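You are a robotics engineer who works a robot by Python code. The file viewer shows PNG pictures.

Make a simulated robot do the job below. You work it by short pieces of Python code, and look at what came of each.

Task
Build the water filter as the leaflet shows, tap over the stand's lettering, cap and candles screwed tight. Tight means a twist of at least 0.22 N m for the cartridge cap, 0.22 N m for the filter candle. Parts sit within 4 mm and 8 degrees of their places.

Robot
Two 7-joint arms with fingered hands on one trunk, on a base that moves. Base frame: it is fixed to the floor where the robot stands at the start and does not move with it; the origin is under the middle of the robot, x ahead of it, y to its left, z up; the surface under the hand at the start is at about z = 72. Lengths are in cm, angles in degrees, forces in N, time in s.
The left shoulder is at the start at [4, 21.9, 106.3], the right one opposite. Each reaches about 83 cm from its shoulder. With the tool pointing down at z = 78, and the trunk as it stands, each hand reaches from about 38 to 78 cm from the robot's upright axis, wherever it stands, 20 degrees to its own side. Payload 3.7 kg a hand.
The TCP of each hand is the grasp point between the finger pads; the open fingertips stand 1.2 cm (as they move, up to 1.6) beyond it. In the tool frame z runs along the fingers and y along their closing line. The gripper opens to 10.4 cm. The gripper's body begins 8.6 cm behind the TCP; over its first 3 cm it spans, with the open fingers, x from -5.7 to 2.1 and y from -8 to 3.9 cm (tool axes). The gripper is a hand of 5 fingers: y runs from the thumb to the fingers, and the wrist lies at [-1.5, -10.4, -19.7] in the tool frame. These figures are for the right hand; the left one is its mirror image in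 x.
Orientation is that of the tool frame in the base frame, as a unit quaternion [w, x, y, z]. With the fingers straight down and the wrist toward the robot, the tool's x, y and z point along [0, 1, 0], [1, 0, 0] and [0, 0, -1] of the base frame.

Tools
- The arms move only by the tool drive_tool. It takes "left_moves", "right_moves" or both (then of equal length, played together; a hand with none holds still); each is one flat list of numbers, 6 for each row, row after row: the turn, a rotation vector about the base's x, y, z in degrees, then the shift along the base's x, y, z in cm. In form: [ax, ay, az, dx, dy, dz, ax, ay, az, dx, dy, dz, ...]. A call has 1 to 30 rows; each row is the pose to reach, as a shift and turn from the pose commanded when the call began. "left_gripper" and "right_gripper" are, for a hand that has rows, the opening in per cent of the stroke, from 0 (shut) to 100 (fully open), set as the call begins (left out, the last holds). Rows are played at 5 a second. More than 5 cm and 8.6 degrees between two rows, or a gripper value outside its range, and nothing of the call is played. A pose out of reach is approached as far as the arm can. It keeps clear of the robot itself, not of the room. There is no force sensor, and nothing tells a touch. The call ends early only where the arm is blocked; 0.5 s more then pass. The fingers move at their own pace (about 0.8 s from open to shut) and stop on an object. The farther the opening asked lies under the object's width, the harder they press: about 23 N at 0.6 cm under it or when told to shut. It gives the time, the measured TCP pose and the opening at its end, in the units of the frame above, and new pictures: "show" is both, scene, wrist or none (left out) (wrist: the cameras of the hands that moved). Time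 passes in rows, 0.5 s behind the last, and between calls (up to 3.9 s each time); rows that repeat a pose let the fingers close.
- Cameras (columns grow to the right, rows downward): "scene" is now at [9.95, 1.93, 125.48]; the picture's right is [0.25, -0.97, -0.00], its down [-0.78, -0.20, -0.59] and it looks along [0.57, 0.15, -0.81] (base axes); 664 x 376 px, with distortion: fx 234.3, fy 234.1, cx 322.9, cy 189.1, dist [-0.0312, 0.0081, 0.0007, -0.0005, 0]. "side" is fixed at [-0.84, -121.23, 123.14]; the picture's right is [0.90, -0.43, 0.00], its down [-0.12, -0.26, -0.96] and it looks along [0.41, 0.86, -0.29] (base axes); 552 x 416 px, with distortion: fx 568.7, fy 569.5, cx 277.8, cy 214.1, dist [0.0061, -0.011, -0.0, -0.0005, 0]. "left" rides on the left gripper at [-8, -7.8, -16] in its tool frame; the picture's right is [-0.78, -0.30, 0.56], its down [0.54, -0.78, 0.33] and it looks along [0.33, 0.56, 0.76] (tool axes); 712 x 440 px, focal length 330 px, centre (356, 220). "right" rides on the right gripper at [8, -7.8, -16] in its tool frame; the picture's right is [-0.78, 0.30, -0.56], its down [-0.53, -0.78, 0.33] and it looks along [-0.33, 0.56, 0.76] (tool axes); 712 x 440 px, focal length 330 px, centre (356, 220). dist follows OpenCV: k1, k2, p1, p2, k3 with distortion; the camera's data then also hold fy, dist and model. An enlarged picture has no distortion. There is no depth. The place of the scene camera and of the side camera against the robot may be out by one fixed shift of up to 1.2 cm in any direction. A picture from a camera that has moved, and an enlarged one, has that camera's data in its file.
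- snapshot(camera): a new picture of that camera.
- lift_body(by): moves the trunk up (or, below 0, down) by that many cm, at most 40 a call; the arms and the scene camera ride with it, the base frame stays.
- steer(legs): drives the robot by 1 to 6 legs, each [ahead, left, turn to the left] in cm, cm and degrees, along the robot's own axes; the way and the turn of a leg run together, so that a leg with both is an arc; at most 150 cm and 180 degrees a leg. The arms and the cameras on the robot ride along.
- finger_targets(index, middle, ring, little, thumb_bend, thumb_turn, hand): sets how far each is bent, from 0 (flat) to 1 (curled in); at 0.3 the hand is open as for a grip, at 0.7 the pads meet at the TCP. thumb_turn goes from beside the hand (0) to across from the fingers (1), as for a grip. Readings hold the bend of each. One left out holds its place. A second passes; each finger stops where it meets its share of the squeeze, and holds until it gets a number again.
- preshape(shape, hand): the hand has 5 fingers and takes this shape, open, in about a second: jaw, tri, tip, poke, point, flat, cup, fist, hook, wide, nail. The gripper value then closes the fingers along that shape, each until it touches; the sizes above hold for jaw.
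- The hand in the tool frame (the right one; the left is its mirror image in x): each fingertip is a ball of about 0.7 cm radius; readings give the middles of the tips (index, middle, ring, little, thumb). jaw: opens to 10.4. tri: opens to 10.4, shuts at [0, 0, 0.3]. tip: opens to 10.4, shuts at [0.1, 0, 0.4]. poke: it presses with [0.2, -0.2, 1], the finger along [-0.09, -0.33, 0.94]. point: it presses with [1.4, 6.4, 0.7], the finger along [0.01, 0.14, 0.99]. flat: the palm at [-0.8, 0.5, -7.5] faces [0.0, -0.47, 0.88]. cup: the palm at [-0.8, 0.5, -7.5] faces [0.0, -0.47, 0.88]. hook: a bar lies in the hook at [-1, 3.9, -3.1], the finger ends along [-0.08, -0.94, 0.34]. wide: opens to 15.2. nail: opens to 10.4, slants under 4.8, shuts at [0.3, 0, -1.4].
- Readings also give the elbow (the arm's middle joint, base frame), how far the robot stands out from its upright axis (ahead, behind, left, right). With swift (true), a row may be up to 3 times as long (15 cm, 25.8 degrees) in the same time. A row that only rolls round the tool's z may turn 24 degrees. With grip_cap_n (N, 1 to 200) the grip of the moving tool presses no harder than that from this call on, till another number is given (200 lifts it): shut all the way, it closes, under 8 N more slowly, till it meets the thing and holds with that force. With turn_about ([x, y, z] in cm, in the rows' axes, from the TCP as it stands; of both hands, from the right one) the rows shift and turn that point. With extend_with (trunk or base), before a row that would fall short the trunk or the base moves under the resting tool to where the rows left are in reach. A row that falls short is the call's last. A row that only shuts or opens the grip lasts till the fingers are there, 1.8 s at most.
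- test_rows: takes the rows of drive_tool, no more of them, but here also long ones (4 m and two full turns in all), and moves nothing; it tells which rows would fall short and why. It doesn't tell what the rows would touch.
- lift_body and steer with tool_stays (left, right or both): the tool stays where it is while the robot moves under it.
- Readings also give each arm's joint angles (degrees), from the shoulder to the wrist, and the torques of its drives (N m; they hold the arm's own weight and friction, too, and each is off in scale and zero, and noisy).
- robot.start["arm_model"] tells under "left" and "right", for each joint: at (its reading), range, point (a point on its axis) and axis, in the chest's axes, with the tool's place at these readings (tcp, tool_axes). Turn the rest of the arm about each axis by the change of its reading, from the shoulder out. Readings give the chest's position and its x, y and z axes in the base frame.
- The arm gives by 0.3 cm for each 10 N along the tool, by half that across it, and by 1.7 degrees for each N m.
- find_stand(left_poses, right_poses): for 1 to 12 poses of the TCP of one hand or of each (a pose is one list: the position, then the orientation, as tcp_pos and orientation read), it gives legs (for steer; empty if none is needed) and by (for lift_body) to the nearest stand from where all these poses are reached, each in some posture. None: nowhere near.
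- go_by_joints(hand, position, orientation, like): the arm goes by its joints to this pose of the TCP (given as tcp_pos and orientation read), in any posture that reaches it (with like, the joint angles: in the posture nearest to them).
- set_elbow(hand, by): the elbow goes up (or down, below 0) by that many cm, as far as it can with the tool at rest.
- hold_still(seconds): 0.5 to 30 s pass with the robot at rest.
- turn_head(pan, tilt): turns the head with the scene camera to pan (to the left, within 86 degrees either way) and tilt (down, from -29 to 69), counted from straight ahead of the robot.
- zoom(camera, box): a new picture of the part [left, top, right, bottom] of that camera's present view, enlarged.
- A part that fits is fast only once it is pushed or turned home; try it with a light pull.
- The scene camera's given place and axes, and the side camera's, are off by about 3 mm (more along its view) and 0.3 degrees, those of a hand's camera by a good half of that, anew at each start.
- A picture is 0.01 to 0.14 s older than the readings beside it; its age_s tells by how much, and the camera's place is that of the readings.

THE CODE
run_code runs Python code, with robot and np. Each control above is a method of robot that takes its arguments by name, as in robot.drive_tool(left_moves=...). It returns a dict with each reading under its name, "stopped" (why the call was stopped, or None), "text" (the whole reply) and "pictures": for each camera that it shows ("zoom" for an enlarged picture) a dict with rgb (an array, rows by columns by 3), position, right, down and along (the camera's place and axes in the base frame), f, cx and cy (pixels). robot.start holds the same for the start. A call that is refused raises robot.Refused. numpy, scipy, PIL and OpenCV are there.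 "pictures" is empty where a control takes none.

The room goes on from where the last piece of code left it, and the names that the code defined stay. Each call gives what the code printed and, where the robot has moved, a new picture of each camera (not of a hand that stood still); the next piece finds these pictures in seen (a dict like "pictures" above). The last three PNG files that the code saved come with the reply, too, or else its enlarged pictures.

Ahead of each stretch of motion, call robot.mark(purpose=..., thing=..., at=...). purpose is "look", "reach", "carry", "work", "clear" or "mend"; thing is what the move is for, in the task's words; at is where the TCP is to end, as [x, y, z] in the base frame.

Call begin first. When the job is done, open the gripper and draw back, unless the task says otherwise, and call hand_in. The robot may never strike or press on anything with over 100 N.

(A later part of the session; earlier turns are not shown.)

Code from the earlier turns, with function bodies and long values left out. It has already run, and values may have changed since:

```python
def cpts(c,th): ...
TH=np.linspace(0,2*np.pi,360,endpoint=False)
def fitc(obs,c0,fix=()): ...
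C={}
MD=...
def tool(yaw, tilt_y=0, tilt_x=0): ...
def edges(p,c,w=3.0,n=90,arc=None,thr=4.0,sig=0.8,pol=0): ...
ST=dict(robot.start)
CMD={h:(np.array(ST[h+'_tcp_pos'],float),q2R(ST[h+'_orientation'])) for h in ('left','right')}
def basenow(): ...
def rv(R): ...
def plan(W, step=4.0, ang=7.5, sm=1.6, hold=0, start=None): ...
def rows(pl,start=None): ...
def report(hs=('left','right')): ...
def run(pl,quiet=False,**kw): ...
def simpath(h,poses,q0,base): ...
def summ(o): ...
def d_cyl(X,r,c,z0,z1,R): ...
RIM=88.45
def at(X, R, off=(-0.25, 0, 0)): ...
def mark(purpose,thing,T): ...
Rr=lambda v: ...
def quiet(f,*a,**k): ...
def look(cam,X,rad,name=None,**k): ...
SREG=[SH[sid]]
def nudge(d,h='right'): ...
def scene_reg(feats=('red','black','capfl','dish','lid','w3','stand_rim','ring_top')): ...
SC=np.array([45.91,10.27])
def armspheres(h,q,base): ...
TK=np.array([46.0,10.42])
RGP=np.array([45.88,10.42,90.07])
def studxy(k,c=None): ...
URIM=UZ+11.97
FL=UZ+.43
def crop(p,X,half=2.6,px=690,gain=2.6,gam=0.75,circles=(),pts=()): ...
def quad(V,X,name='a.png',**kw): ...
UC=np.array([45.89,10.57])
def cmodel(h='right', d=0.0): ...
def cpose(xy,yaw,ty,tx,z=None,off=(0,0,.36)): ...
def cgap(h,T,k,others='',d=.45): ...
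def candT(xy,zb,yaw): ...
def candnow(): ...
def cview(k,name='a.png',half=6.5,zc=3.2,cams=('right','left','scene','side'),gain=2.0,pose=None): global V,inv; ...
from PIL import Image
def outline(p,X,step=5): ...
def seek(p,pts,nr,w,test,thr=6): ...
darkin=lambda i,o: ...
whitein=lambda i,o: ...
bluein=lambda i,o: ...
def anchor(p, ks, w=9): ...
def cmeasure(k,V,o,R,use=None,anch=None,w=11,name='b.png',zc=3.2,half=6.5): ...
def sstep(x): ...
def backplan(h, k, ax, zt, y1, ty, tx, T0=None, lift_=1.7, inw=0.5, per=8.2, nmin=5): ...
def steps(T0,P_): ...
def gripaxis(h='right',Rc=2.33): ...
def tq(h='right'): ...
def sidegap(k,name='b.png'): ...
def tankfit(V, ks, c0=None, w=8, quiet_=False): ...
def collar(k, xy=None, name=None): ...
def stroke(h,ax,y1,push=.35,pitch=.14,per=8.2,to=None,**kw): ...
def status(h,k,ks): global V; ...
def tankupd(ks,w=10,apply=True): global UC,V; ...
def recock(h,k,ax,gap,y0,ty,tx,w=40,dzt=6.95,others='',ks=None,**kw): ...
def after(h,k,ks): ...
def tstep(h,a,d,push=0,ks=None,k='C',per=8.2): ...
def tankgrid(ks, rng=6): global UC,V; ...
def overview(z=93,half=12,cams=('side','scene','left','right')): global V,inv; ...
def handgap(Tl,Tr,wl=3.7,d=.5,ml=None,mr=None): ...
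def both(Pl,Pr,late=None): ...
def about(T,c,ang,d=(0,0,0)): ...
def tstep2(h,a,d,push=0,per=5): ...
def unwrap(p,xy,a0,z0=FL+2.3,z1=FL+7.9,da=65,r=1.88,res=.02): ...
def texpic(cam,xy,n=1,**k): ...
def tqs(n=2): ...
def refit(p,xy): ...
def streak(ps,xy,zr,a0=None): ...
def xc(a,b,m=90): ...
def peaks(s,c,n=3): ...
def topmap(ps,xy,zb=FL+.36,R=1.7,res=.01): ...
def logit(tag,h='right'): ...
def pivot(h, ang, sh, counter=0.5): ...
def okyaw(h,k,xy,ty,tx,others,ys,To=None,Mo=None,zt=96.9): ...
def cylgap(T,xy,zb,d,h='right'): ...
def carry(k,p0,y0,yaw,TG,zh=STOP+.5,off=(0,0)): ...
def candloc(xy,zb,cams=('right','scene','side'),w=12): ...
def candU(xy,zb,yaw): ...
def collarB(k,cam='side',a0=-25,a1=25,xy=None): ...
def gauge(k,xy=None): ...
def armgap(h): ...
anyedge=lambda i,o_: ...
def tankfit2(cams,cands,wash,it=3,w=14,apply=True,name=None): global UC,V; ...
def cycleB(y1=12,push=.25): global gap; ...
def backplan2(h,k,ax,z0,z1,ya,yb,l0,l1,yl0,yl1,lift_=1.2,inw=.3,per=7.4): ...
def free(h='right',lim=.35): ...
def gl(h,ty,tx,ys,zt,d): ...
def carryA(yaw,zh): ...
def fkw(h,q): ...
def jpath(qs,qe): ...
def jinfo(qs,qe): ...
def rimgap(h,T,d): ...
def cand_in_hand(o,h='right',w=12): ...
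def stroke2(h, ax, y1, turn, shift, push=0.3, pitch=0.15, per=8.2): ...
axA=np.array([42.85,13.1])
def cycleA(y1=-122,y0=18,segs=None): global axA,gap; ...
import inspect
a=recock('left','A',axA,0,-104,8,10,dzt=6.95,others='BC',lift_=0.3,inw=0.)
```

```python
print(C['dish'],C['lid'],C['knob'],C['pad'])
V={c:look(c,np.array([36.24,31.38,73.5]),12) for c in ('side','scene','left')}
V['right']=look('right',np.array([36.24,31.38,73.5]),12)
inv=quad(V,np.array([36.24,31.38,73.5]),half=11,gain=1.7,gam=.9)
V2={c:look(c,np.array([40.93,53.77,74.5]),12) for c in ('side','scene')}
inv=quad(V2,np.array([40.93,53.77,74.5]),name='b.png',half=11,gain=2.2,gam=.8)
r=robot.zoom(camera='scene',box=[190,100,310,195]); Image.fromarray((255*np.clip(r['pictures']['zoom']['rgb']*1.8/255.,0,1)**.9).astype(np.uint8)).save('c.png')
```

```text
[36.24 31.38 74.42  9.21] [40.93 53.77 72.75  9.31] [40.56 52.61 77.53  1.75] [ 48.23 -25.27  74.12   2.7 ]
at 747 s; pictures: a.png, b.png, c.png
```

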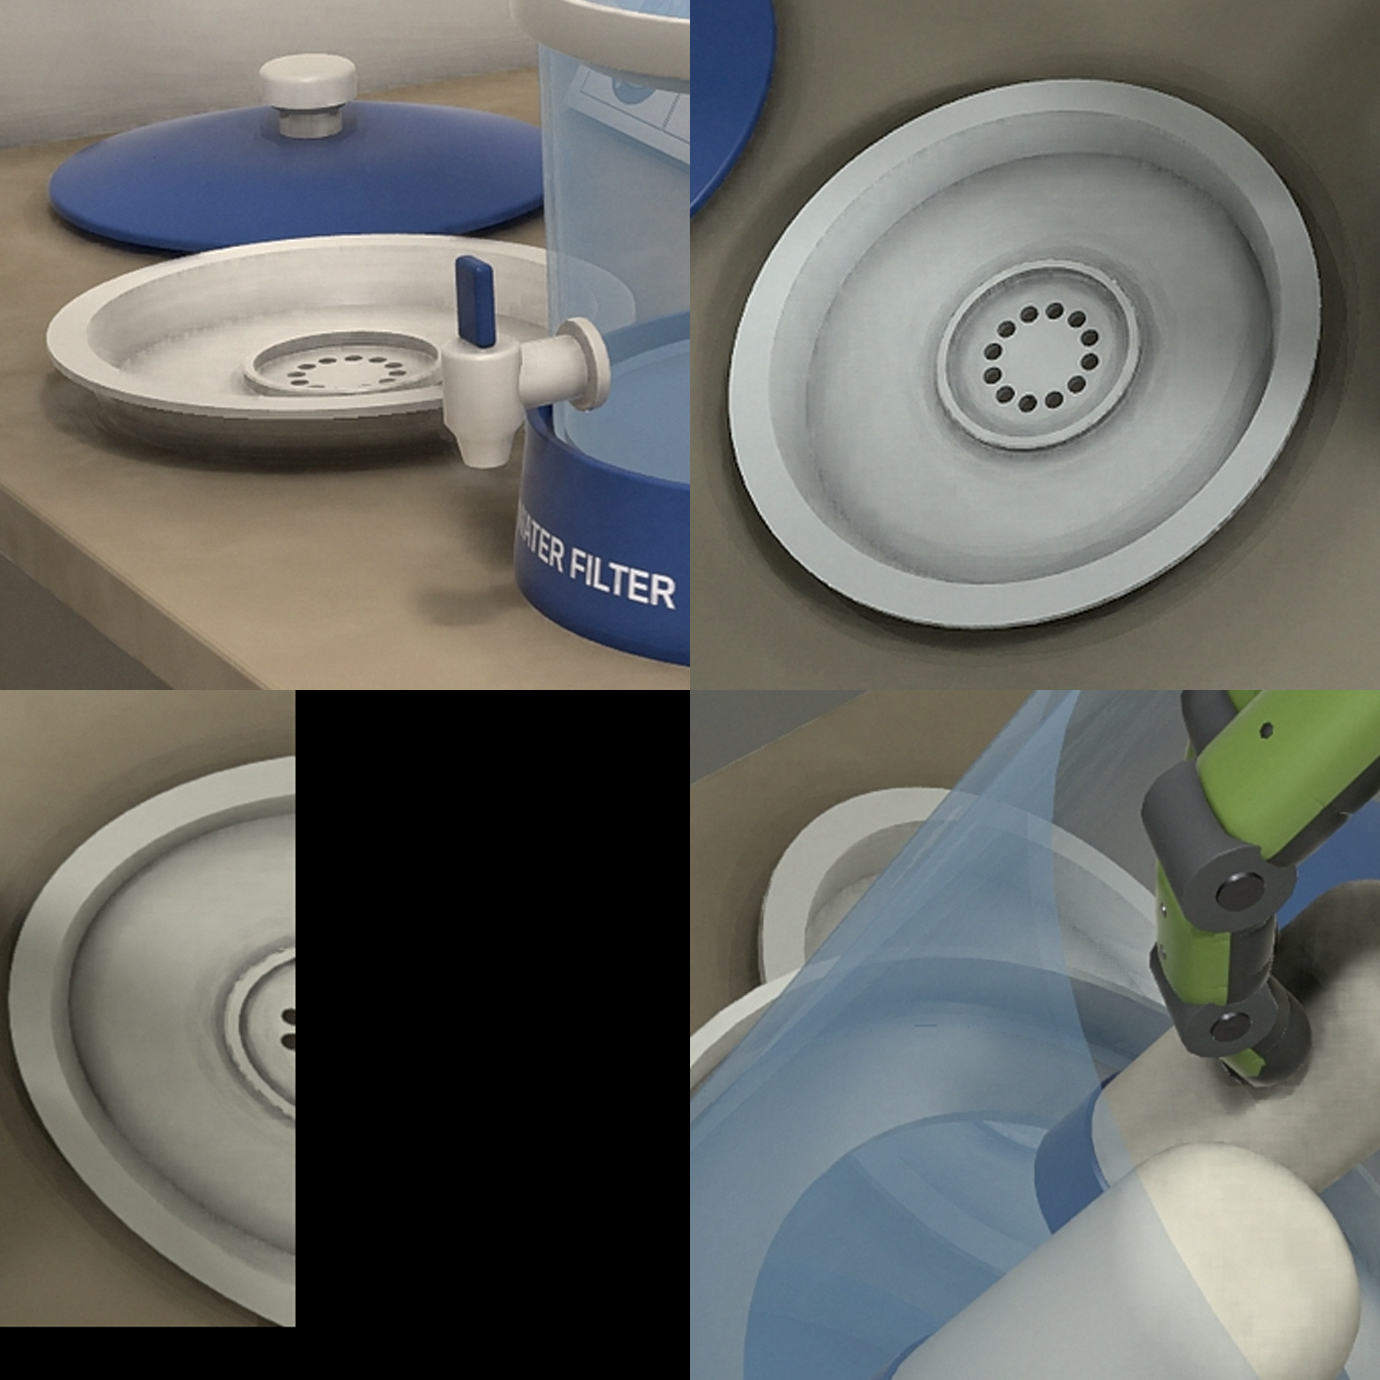

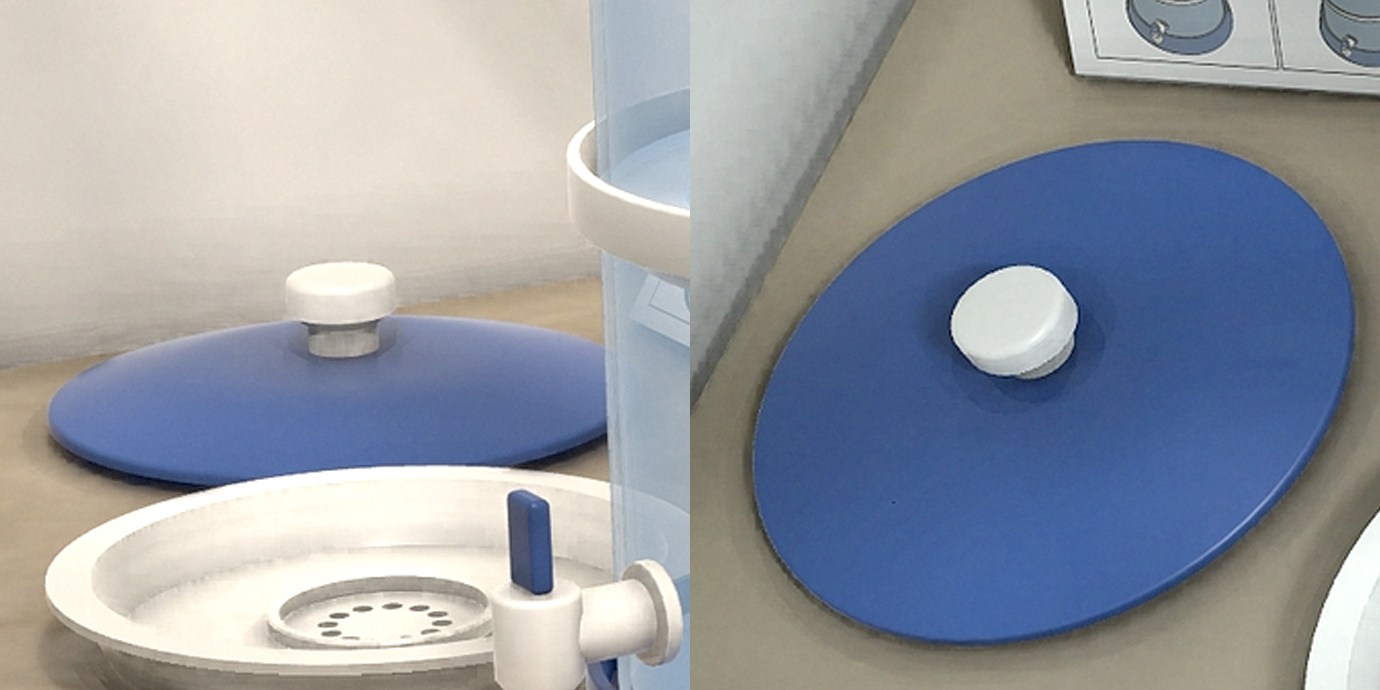

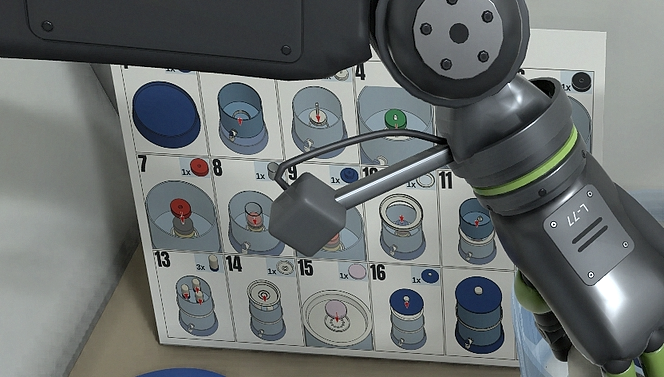

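```python
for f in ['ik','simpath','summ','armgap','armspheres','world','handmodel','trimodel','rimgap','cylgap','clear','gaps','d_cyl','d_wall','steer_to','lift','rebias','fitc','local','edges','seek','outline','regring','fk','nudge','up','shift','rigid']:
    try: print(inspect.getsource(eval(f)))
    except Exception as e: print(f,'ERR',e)
Image.fromarray(np.zeros((8,8,3),np.uint8)).save('a.png')
```

```text
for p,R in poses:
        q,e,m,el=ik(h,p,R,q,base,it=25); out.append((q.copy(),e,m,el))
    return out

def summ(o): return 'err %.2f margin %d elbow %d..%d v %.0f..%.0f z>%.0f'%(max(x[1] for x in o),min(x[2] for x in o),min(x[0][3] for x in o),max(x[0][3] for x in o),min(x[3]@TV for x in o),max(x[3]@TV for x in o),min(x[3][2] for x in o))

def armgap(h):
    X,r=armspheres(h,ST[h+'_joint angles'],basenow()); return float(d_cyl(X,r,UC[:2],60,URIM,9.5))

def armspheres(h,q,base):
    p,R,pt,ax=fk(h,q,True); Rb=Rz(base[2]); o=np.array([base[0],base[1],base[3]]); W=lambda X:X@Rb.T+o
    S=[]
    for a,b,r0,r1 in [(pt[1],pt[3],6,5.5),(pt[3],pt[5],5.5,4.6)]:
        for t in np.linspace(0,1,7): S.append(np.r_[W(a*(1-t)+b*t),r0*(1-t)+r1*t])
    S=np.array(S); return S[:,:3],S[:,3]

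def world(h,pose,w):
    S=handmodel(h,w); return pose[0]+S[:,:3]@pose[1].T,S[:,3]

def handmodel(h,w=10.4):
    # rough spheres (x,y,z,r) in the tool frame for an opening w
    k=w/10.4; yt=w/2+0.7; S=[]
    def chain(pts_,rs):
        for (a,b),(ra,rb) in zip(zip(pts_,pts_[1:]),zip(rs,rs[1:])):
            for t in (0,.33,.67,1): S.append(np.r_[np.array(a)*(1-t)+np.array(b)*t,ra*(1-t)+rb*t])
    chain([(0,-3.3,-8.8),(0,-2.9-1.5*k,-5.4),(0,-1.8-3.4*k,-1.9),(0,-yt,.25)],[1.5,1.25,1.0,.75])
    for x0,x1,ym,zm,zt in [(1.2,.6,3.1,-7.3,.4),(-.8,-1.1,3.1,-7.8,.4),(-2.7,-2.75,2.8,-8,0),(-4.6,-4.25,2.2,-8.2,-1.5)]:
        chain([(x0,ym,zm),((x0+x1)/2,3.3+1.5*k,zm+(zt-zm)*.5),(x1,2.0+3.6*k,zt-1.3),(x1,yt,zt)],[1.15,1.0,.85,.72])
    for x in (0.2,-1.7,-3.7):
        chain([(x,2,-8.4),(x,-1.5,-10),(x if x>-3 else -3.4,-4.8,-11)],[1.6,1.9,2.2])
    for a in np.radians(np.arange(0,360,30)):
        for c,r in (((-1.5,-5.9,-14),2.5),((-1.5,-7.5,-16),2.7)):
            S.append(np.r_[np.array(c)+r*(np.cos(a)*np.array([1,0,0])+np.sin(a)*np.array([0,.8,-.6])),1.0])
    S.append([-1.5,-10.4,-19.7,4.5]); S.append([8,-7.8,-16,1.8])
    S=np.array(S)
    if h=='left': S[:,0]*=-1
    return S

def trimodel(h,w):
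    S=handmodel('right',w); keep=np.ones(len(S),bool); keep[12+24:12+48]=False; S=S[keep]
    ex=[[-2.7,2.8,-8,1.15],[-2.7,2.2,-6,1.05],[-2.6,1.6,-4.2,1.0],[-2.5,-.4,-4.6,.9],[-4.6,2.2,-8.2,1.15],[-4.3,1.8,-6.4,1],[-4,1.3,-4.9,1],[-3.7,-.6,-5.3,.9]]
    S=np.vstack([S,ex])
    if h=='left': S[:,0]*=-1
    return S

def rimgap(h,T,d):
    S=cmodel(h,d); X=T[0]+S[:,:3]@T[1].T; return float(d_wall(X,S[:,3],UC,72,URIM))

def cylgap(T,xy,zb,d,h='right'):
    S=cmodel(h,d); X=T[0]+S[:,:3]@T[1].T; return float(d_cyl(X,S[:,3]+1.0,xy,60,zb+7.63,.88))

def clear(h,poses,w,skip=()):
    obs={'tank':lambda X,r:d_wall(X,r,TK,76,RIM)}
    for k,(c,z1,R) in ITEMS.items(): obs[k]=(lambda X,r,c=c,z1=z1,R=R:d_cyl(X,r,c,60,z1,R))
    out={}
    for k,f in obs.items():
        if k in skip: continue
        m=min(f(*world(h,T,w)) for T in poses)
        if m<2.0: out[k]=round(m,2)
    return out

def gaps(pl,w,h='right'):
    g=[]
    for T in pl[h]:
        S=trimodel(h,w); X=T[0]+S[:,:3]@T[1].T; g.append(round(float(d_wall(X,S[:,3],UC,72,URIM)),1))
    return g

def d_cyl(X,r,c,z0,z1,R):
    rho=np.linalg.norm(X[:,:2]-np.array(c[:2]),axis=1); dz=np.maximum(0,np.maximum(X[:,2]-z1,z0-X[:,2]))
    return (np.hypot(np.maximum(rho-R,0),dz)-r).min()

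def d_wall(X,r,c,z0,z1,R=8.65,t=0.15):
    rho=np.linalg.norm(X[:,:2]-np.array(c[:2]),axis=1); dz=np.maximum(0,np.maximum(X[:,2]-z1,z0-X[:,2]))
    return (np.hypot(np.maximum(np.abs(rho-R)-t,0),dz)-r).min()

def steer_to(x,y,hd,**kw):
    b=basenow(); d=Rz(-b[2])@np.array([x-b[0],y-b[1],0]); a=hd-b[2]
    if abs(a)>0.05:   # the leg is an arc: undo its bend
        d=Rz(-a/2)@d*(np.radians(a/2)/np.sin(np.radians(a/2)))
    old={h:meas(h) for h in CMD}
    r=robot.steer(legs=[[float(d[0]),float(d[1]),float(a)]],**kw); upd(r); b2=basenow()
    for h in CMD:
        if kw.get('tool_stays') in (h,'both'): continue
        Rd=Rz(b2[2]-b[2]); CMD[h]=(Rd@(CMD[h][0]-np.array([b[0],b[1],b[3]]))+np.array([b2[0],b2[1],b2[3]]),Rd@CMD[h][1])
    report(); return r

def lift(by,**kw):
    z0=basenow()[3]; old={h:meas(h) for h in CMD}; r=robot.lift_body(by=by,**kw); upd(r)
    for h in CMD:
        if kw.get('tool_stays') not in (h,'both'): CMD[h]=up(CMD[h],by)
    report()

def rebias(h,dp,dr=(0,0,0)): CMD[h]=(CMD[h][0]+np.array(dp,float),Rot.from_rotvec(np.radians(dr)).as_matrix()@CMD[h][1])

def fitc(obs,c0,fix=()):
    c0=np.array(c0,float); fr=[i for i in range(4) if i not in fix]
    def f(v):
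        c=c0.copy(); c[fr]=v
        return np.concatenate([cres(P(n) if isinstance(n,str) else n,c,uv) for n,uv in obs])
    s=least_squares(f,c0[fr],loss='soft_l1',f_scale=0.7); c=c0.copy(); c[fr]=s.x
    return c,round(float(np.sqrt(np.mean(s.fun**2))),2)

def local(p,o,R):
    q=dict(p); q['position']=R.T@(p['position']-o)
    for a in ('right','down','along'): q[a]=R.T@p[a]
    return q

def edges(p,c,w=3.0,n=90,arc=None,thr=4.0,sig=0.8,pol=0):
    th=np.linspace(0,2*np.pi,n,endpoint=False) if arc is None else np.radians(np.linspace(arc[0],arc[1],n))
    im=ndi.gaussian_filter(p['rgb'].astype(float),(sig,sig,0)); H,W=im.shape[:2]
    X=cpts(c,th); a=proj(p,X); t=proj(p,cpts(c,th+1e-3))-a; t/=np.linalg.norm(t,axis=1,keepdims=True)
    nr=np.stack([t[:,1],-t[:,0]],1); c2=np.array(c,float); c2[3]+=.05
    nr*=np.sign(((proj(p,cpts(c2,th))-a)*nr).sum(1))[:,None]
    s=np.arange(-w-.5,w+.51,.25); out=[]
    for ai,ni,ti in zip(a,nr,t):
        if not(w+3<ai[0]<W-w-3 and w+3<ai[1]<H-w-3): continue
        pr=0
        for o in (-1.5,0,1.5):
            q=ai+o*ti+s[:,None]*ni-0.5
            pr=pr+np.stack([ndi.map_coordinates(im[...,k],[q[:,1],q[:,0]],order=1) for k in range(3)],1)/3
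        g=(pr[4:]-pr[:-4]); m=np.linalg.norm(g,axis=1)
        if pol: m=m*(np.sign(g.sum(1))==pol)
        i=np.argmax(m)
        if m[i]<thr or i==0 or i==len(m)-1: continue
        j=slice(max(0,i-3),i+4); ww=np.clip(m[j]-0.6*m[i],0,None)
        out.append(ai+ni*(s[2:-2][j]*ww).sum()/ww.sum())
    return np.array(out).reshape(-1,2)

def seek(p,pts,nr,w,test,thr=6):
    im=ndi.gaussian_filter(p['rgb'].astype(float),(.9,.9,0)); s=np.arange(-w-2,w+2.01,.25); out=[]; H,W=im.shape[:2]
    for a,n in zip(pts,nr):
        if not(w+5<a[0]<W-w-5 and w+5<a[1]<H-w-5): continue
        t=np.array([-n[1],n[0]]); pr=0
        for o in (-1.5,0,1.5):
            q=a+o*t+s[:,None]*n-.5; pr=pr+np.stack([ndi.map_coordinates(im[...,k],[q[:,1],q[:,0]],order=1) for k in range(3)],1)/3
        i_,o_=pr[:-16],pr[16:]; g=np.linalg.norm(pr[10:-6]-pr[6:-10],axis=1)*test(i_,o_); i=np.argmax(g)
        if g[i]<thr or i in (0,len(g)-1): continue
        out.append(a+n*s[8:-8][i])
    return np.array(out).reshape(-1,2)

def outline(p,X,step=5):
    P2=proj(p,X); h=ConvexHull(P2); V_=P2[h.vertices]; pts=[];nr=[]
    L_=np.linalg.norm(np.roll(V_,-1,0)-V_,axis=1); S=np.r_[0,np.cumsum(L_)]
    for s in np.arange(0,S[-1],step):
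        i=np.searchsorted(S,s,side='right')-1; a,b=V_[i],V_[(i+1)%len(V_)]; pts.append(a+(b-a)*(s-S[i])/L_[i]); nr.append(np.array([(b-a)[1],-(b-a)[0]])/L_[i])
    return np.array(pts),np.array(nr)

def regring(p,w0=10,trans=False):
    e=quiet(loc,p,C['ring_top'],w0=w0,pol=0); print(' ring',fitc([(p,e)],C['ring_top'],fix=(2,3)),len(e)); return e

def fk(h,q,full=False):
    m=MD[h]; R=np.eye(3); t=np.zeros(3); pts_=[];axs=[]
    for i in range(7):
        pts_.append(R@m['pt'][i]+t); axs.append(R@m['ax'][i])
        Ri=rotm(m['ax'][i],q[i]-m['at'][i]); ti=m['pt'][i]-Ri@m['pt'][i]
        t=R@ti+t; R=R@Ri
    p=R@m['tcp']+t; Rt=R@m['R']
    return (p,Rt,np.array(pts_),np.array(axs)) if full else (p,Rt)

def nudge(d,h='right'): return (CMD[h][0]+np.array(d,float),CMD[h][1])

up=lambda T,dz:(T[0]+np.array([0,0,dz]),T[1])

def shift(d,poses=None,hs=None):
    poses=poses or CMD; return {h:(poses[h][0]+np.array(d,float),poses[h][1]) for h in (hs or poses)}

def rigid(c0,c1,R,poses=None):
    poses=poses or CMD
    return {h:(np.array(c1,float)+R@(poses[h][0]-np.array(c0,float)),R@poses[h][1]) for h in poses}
at 747 s; pictures: a.png
```

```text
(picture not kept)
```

```python
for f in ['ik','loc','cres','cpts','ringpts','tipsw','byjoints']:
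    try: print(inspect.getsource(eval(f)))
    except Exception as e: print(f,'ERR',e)
print(LIM if 'LIM' in globals() else {h:[j['range'] for j in robot.start['arm_model'][h]['joints']] for h in ['left']})
print(robot.start['chest_pos'] if 'chest_pos' in robot.start else [k for k in robot.start.keys()])
print([k for k in ST])
```

```text
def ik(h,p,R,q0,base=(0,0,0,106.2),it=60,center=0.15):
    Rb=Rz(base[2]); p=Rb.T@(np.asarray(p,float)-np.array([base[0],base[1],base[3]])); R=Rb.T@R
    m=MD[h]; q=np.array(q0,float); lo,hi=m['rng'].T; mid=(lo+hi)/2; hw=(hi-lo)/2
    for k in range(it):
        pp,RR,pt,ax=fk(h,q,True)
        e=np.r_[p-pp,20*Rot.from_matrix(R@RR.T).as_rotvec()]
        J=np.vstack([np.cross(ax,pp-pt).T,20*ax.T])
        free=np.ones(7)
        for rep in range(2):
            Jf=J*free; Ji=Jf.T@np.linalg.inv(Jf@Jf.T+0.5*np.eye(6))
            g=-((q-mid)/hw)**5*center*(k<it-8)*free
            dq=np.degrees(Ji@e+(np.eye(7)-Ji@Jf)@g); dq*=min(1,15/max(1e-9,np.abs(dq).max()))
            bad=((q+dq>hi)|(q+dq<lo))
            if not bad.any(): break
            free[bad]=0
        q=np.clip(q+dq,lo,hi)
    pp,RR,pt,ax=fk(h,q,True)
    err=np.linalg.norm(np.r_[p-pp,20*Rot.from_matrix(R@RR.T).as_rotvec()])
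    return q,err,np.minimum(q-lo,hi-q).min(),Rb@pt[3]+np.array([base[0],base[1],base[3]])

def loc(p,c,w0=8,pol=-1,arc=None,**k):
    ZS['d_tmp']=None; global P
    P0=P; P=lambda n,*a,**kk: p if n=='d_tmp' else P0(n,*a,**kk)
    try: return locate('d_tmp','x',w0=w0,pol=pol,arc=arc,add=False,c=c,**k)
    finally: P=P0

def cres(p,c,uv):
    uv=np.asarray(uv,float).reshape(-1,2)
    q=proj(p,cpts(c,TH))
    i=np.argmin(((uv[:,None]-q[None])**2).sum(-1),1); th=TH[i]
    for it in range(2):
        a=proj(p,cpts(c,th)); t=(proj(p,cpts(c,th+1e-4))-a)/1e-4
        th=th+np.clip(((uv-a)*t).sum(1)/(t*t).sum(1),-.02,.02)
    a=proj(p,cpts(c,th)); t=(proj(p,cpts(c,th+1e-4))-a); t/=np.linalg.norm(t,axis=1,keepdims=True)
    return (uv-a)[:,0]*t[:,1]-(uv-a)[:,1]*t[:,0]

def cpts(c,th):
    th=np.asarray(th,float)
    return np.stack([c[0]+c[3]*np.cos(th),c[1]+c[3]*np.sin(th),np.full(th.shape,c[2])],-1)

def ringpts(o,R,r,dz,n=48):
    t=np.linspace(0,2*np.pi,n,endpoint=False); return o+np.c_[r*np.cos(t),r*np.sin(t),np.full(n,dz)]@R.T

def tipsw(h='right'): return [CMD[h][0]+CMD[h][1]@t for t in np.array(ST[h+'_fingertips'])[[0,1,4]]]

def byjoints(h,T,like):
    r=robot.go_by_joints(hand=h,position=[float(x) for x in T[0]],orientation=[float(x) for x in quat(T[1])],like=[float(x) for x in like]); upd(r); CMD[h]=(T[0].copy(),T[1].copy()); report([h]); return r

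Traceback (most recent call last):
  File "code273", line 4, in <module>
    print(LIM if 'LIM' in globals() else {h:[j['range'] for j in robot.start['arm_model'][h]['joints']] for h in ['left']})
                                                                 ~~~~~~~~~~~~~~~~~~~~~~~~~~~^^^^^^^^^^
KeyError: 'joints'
at 747 s; pictures: none, as the robot has not moved
```

```python
print(MD['left']['rng'].tolist(),MD['right']['rng'].tolist())
print(robot.start['chest'] if 'chest' in robot.start else list(robot.start.keys()))
X=np.array([36.24,31.38,73.5])
V={c:look(c,X,11) for c in ('side','scene','left')}
ps,pd_=V['scene'],V['side']
def ed(p,c,w=8,pol=0,arc=None,it=2):
    c=np.array(c,float); e=edges(p,c,w=w,pol=pol,arc=arc,n=120); return e
co=np.array([36.24,31.38,74.42,9.21])
e1=ed(ps,co,6,-1); e2=ed(pd_,co,6,-1,arc=(90,200))
print('outer scene',fitc([(ps,e1)],co,fix=(2,)),len(e1),'both',fitc([(ps,e1),(pd_,e2)],co),len(e2))
co,_=fitc([(ps,e1)],co,fix=(2,))
ci=co.copy(); ci[3]=8.1; e=ed(ps,ci,8,1); ci,r_=fitc([(ps,e)],ci,fix=(2,)); print('inner',ci,r_,len(e))
cf=co.copy(); cf[2]=72.6; cf[3]=7.4
circ=[cpts(co,TH[::8]),cpts(ci,TH[::8]),cpts(cf,TH[::8]),cpts([co[0],co[1],73.1,3.15],TH[::16]),cpts([co[0],co[1],73.1,2.9],TH[::16])]
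inv=quad({k:V[k] for k in ('side','scene')},X,half=10.5,px=900,gain=1.7,gam=.9,circles=circ)
```

```text
[[-66.0, 170.0], [-23.0, 147.0], [-147.0, 147.0], [2.0, 144.0], [-164.0, 164.0], [-115.0, 115.0], [-172.0, 172.0]] [[-66.0, 170.0], [-23.0, 147.0], [-147.0, 147.0], [2.0, 144.0], [-164.0, 164.0], [-115.0, 115.0], [-172.0, 172.0]]
['stopped', 'text', 't', 'left_tcp_pos', 'left_orientation', 'left_gripper_width', 'left_shape', 'left_bend', 'left_fingertips', 'left_joint angles', 'left_joint torques', 'left_elbow', 'right_tcp_pos', 'right_orientation', 'right_gripper_width', 'right_shape', 'right_bend', 'right_fingertips', 'right_joint angles', 'right_joint torques', 'right_elbow', 'trunk travel left (down, up)', 'robot x, y, heading', 'stands out', 'chest position', 'chest axes', 'head pan, tilt', 'pictures', 'arm_model']
outer scene (array([36.24, 31.39, 74.42,  9.21]), 0.45) 120 both (array([36.25, 31.39, 74.43,  9.2 ]), 0.38) 120
inner [36.26 31.42 74.42  7.98] 0.57 113
at 747 s; pictures: a.png
```

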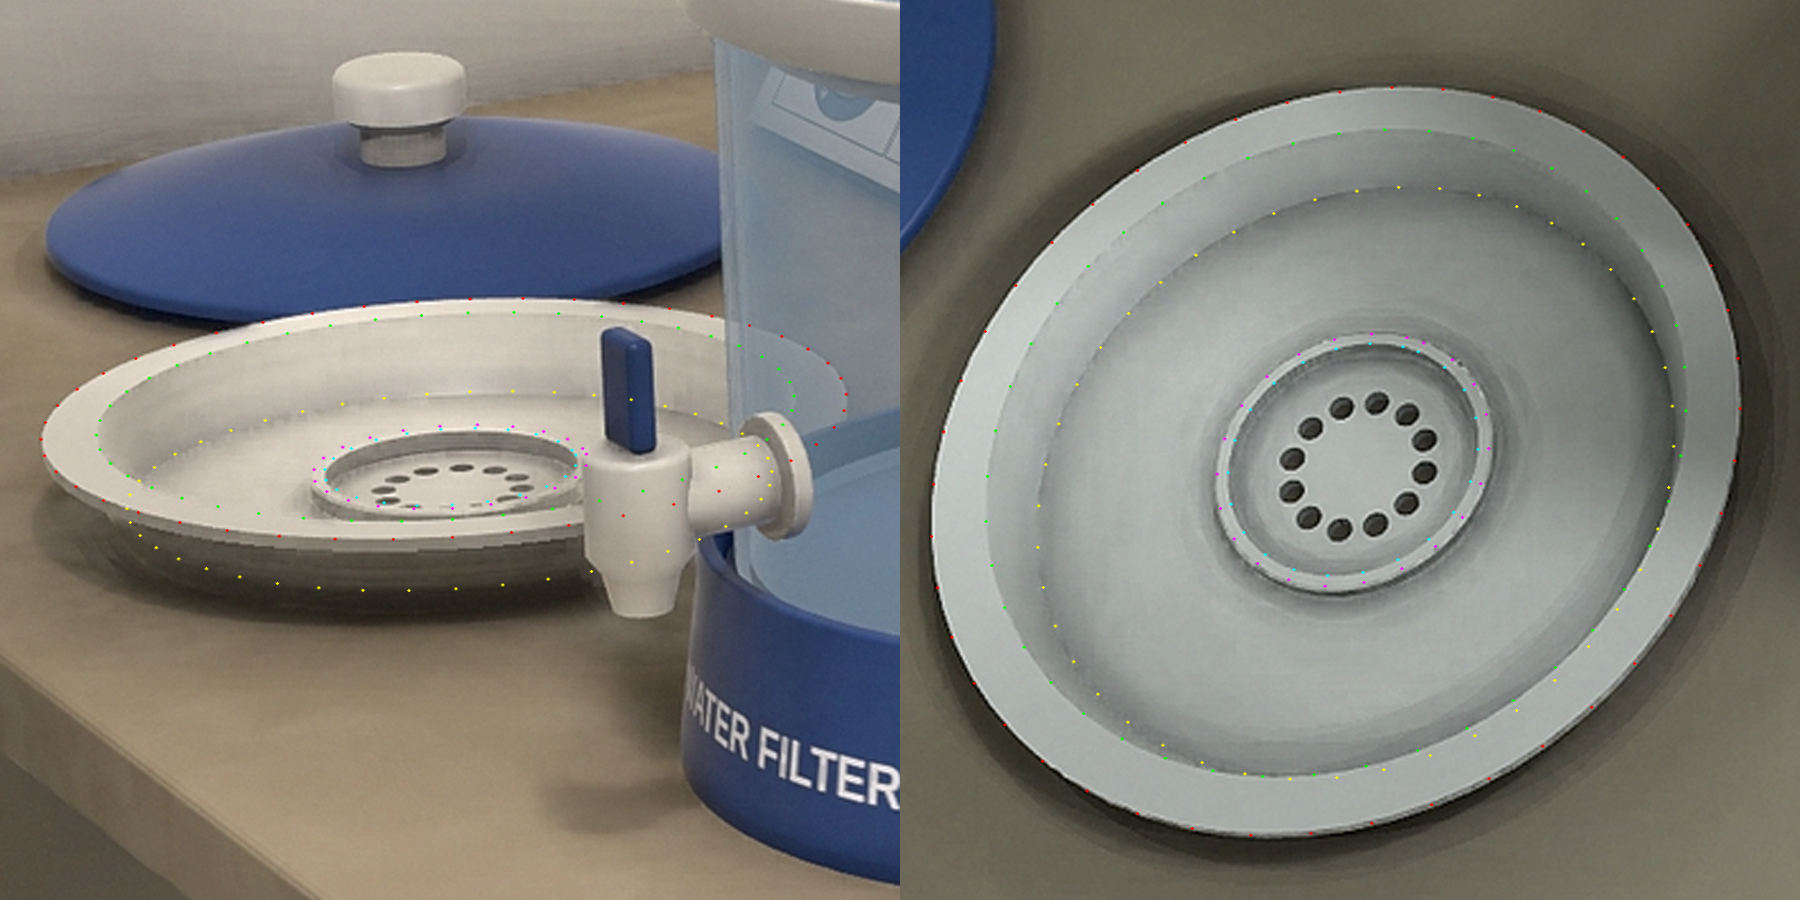

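```python
DC=np.array([36.25,31.39]); DZ=74.35
def dpose(h,c,ztop,a,tilt=5,tx=0,dz=-.62,R=8.5):
    u=np.array([np.cos(np.radians(a)),np.sin(np.radians(a)),0]); s=1 if h=='left' else -1
    Rt=tool(a+180,s*tilt,tx); return at(np.r_[c[:2],ztop+dz]+R*u,Rt,(s*.15,0,.33))
b=basenow(); print(b, ST['trunk travel left (down, up)'])
qL=np.array(ST['left_joint angles']); qR=np.array(ST['right_joint angles'])
def lin(Ta,Tb,n=12):
    dr=rv(Tb[1]@Ta[1].T); return [(Ta[0]+(Tb[0]-Ta[0])*t,Rr(dr*t)@Ta[1]) for t in np.linspace(0,1,n)[1:]]
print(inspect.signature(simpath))
for zt in (123.2,117,110):
  for ar in (-105,-120,-135):
    for tx in (0,):
        out=[]
        for h,a,q in (('left',ar+180,qL),('right',ar,qR)):
            T=dpose(h,DC,DZ,a,5,tx); Tm=(np.r_[T[0][:2],104],T[1]); B=(b[0],b[1],b[2],zt)
            o=simpath(h,lin(CMD[h],Tm)+lin(Tm,T),q,B); x=o[-1]
            X_,r_=armspheres(h,x[0],B)
            out.append('%s e%.2f m%d q%s elb%s gap %.1f'%(h[0],x[1],x[2],x[0].round().astype(int).tolist(),x[3].round().astype(int).tolist(),d_cyl(X_,r_,UC,60,URIM,9.5)))
        print(zt,ar,tx,'\n   '.join(out))
Image.fromarray(np.zeros((8,8,3),np.uint8)).save('a.png')
```

```text
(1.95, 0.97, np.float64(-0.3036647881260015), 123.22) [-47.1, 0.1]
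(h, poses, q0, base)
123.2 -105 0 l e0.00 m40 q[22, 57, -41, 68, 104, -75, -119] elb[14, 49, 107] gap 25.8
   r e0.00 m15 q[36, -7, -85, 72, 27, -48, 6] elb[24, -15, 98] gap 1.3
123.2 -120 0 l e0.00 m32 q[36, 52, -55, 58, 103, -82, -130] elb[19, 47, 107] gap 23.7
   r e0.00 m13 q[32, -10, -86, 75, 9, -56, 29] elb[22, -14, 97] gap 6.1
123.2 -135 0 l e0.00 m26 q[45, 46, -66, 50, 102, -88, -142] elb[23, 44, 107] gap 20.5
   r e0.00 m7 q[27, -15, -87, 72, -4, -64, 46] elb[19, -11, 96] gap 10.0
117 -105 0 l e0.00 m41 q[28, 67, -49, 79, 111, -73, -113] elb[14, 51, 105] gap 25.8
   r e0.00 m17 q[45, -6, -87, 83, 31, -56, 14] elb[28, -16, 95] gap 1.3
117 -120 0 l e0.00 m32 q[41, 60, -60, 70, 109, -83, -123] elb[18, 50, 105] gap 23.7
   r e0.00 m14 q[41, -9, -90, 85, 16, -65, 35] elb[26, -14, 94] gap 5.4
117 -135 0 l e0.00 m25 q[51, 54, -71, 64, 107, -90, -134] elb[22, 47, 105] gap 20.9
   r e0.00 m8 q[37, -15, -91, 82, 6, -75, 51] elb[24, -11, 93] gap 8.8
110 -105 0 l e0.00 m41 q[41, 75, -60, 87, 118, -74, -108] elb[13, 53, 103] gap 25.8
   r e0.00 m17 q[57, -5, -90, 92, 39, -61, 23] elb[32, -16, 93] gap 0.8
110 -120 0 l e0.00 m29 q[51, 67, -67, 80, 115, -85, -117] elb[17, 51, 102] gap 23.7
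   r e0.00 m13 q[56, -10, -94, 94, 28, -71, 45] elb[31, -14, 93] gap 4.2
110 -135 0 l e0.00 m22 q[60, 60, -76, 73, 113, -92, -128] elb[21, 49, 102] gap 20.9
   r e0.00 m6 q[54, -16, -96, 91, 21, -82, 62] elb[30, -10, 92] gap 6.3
at 747 s; pictures: a.png
```

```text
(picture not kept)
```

```python
AR=-118
GL=dpose('left',DC,DZ,AR+180,5); GR=dpose('right',DC,DZ,AR,5)
T0=CMD['left']; Tc=cpose(studxy('A',UC)+np.array([.15,-.25]),-118,8,10,FL+.36+6.95)
print('T0',T0[0],'Tc',Tc[0])
Tc1=(Tc[0]+[0,0,.3],Tc[1])
W={'left':[(Tc1[0],Tc1[1],.5),(Tc[0]+[.2,-.3,2.5],Tc[1],1.5),(Tc[0]+[.3,-.4,8.5],Tc[1],3),(np.r_[GL[0][0],GL[0][1]-12,106],GL[1]),(np.r_[GL[0][:2],97],GL[1]),(GL[0]+[0,0,5],GL[1])]}
PL=plan(W,step=4,sm=1.4); print(len(PL['left']))
print([round(cgap('left',T,'A','BC',d=.5),1) for T in PL['left'][:10]])
print([round(rimgap('left',T,.5),1) for T in PL['left']])
print([round(handgap(T,CMD['right'],ml=cmodel('left',.5),mr=cmodel('right',-1.8)),1) for T in PL['left'][:12]])
print(robot.test_rows(**rows(PL))['text'])
T0=CMD['right']
W={'right':[(T0[0]+[0,0,.3],T0[1],.5),(T0[0]+[0,0,5.5],T0[1],2.5),(np.array([37,8,106.]),tool(85,-5,0)),(np.r_[GR[0][:2]+[-1,-1],98],GR[1]),(GR[0]+[0,0,5],GR[1]),(GR[0],GR[1])]}
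PR=plan(W,step=4,sm=1.4); print(len(PR['right']))
print([round(rimgap('right',T,.5),1) for T in PR['right']])
print(robot.test_rows(**rows(PR))['text'])
o=simpath('right',PR['right'],qR,b); print(summ(o)); print([x[0].round().astype(int).tolist() for x in o[::3]]); print([round(float(d_cyl(*armspheres('right',x[0],b),UC,60,URIM,9.5)),1) for x in o])
Image.fromarray(np.zeros((8,8,3),np.uint8)).save('a.png')
```

```text
T0 [42.37 13.43 97.04] Tc [43.07 12.93 97.19]
19
[np.float64(0.4), np.float64(0.8), np.float64(1.2), np.float64(1.6), np.float64(2.6), np.float64(4.0), np.float64(3.7), np.float64(3.4), np.float64(4.6), np.float64(7.0)]
[0.4, 0.8, 1.2, 1.6, 2.6, 4.0, 3.7, 3.4, 4.6, 7.0, 8.6, 10.9, 13.5, 15.5, 15.4, 15.4, 15.4, 15.4, 15.4]
[4.3, 3.8, 3.5, 3.3, 3.7, 4.8, 7.6, 11.5, 15.4, 18.9, 21.6, 24.1]
every row is in reach
left fingertips at the last pose, as now bent (base frame): [[38.4, 37.8, 78.6], [40.0, 36.7, 78.7], [42.0, 38.8, 85.7], [43.0, 38.2, 86.5], [40.9, 41.3, 78.7]]
19
[1.4, 1.7, 3.0, 3.4, 3.3, 3.6, 3.7, 2.9, 2.1, 4.0, 4.8, 6.2, 6.7, 5.6, 5.5, 5.5, 5.4, 5.4, 5.4]
every row is in reach
right fingertips at the last pose, as now bent (base frame): [[31.8, 24.5, 73.7], [32.9, 24.1, 73.7], [33.6, 22.7, 80.8], [34.5, 22.1, 81.3], [32.0, 23.8, 73.9]]
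err 0.00 margin 13 elbow 74..116 v -38..-17 z>97
[[71, 24, -69, 79, 110, -72, -67], [72, 24, -63, 87, 104, -75, -53], [79, 23, -74, 114, 81, -66, 0], [81, 5, -86, 114, 57, -69, 37], [72, -9, -94, 102, 40, -73, 52], [48, -8, -93, 89, 22, -66, 39], [33, -9, -86, 75, 12, -54, 27]]
[16.9, 18.2, 20.1, 20.6, 20.2, 20.3, 20.6, 19.9, 18.1, 16.4, 14.9, 13.2, 10.4, 7.6, 5.6, 4.8, 5.0, 5.3, 5.5]
at 747 s; pictures: scene, side, a.png
```

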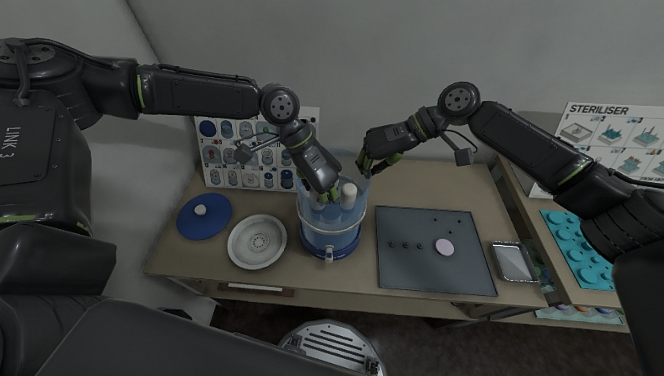

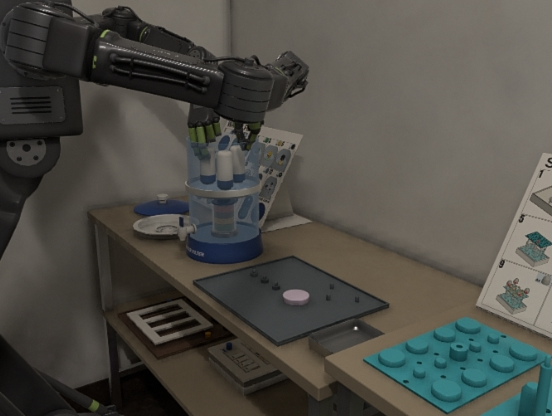

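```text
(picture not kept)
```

```python
TR=nudge([-.3,.15,0],'right'); n=len(PL['left'])
PRh=[(CMD['right'][0]+(TR[0]-CMD['right'][0])*min(1,(i+1)/2),TR[1]) for i in range(n)]
mark('clear','filter candle',PL['left'][6])
r=run({'left':PL['left'][:7],'right':PRh[:7]},left_gripper=39,quiet=True) if False else None
mark('reach','dish',PL['left'][-1])
r=run({'left':PL['left'],'right':PRh},left_gripper=39)
print(ST['left_fingertips'])
tankfit2(('side','scene'),{'A':0,'B':0,'C':0},'',w=9)
overview(90,17,cams=('side','scene'))
```

```text
t 751.6 stopped None base [  1.8    1.11  -0.3  123.52]
  left tcp [39.92 39.3  78.94] err [-0.16  0.32 -0.11] rot err [-0.08 -0.06  0.32] w 4.23 q [73, 61, -115, 69, 137, -66, -134] elb [22, 50, 118]
  right tcp [49.07  2.08 99.98] err [-0.06  0.   -0.09] rot err [-0.1  -0.05 -0.24] w 0.02 q [74, 25, -75, 80, 114, -68, -68] elb [34, -33, 116]
[[-0.79, 2.82, 0.43], [0.93, 2.74, 0.34], [2.52, -0.76, -5.63], [3.58, -0.91, -6.21], [-0.09, -2.91, 0.33]]
  tank [46.19 10.23] B 15.5 step [0.12 0.02 0.14] inl 619/842 {'A': [43.11, 13.22], 'B': [50.34, 11.38], 'C': [45.11, 6.07]}
at 752 s; pictures: scene, left, side, a.png
```

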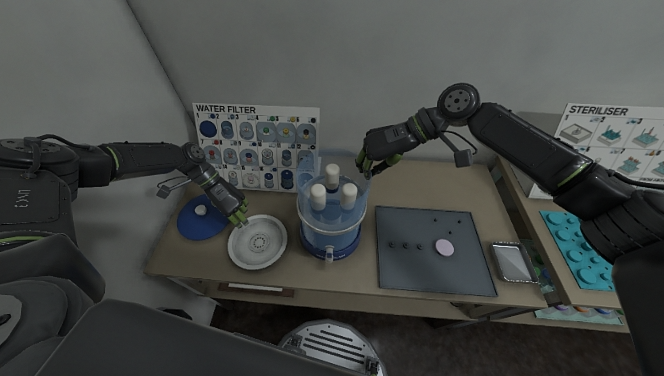

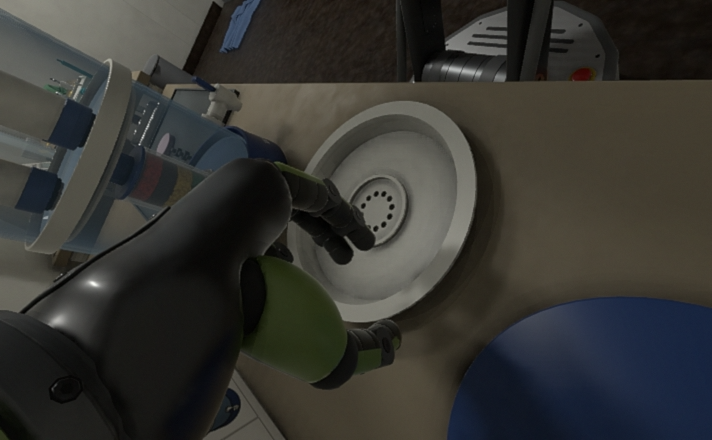

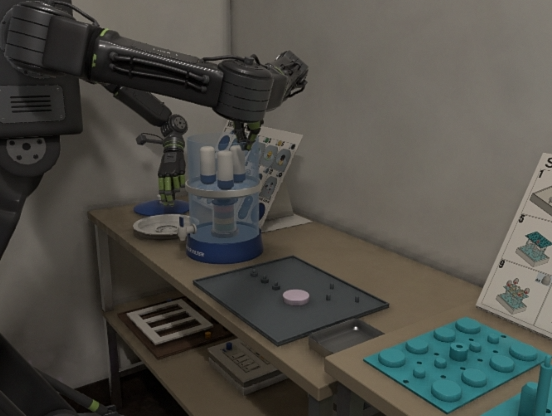

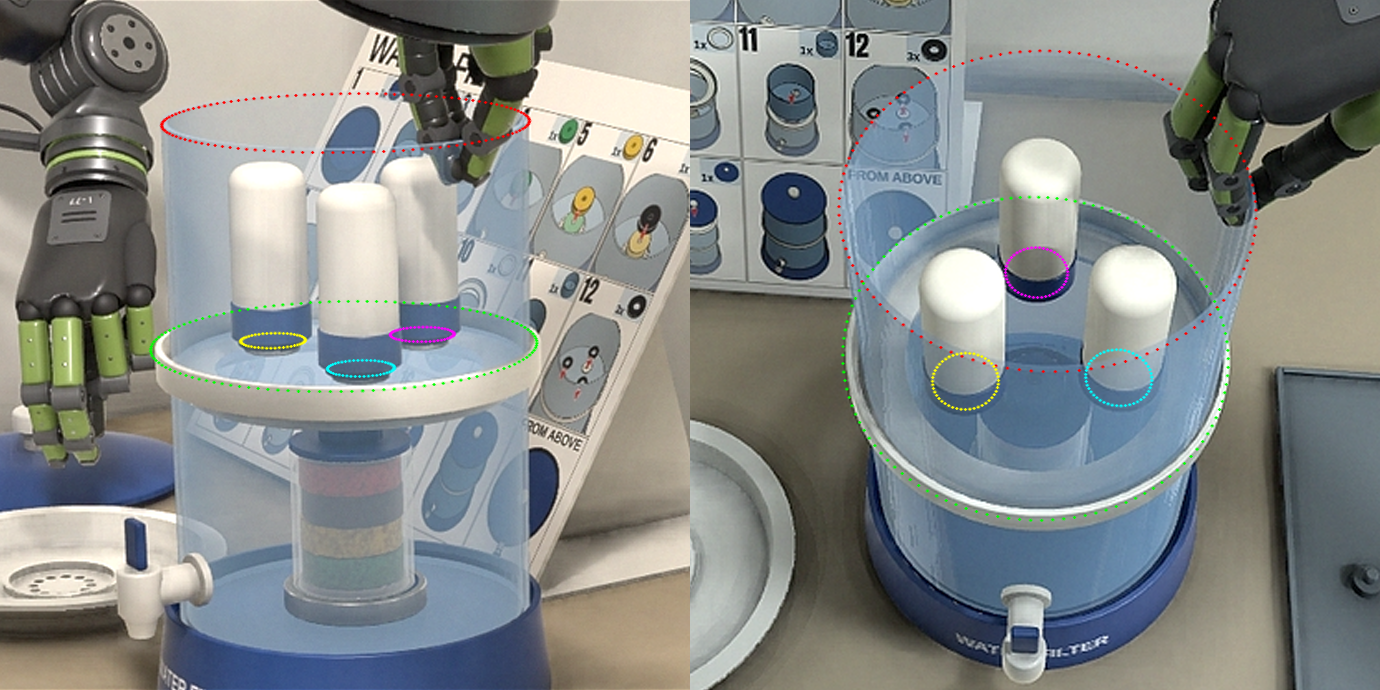

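```python
print({k:np.round(v,2).tolist() for k,v in C.items()}); print(SC,TK,RIM,RGP,FL)
quiet(scene_reg,('dish','lid','pad')); print(SREG)
X=np.array([46,10.3,87.])
VS={c:look(c,X,17) for c in ('side','scene')}
ims=[]
for c in VS:
    im,_=crop(VS[c],X,half=16.5,px=900,gain=1.9,gam=.9); ims.append(im)
Image.fromarray(np.hstack(ims)).save('a.png')
pl=look('left',np.array([46,10.3,86.]),16); Image.fromarray((255*np.clip(pl['rgb']*2/255.,0,1)**.85).astype(np.uint8)).save('b.png')
```

```text
{'lt_rim': [75.08, -15.38, 84.59, 8.79], 'ut_rim': [76.31, -34.87, 84.31, 8.8], 'lt_seat': [75.05, -15.4, 73.64, 3.59], 'stand_rim': [45.91, 10.27, 77.05, 9.47], 'stand_bot': [45.53, 9.97, 72.62, 9.95], 'ring_top': [45.88, 10.42, 90.07, 9.44], 'ring_in': [45.88, 10.42, 88.85, 6.6], 'lt_bot': [74.93, -15.34, 72.56, 8.76], 'green': [41.21, -34.29, 74.28, 2.53], 'red': [39.94, -26.68, 74.29, 2.53], 'black': [36.82, -17.46, 74.28, 2.53], 'yellow': [57.44, -15.75, 74.27, 2.54], 'pad': [48.23, -25.27, 74.12, 2.7], 'capfl': [49.6, -32.89, 73.08, 3.0], 'w1': [45.68, -9.68, 73.85, 1.62], 'w2': [46.41, -14.01, 73.86, 1.62], 'w3': [47.16, -18.36, 73.87, 1.6], 'sleeve': [39.14, -10.14, 79.95, 3.0], 'stem_top': [54.5, -8.62, 74.56, 2.71], 'stem_base': [51.67, -8.2, 73.91, 3.11], 'dish': [36.24, 31.38, 74.42, 9.21], 'lid': [40.93, 53.77, 72.75, 9.31], 'knob': [40.56, 52.61, 77.53, 1.75]}
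[45.91 10.27] [46.   10.42] 88.45 [45.88 10.42 90.07] 89.53
[array([ 0.2 ,  0.03,  0.15,  0.04, -0.17,  0.03])]
at 752 s; pictures: a.png, b.png
```

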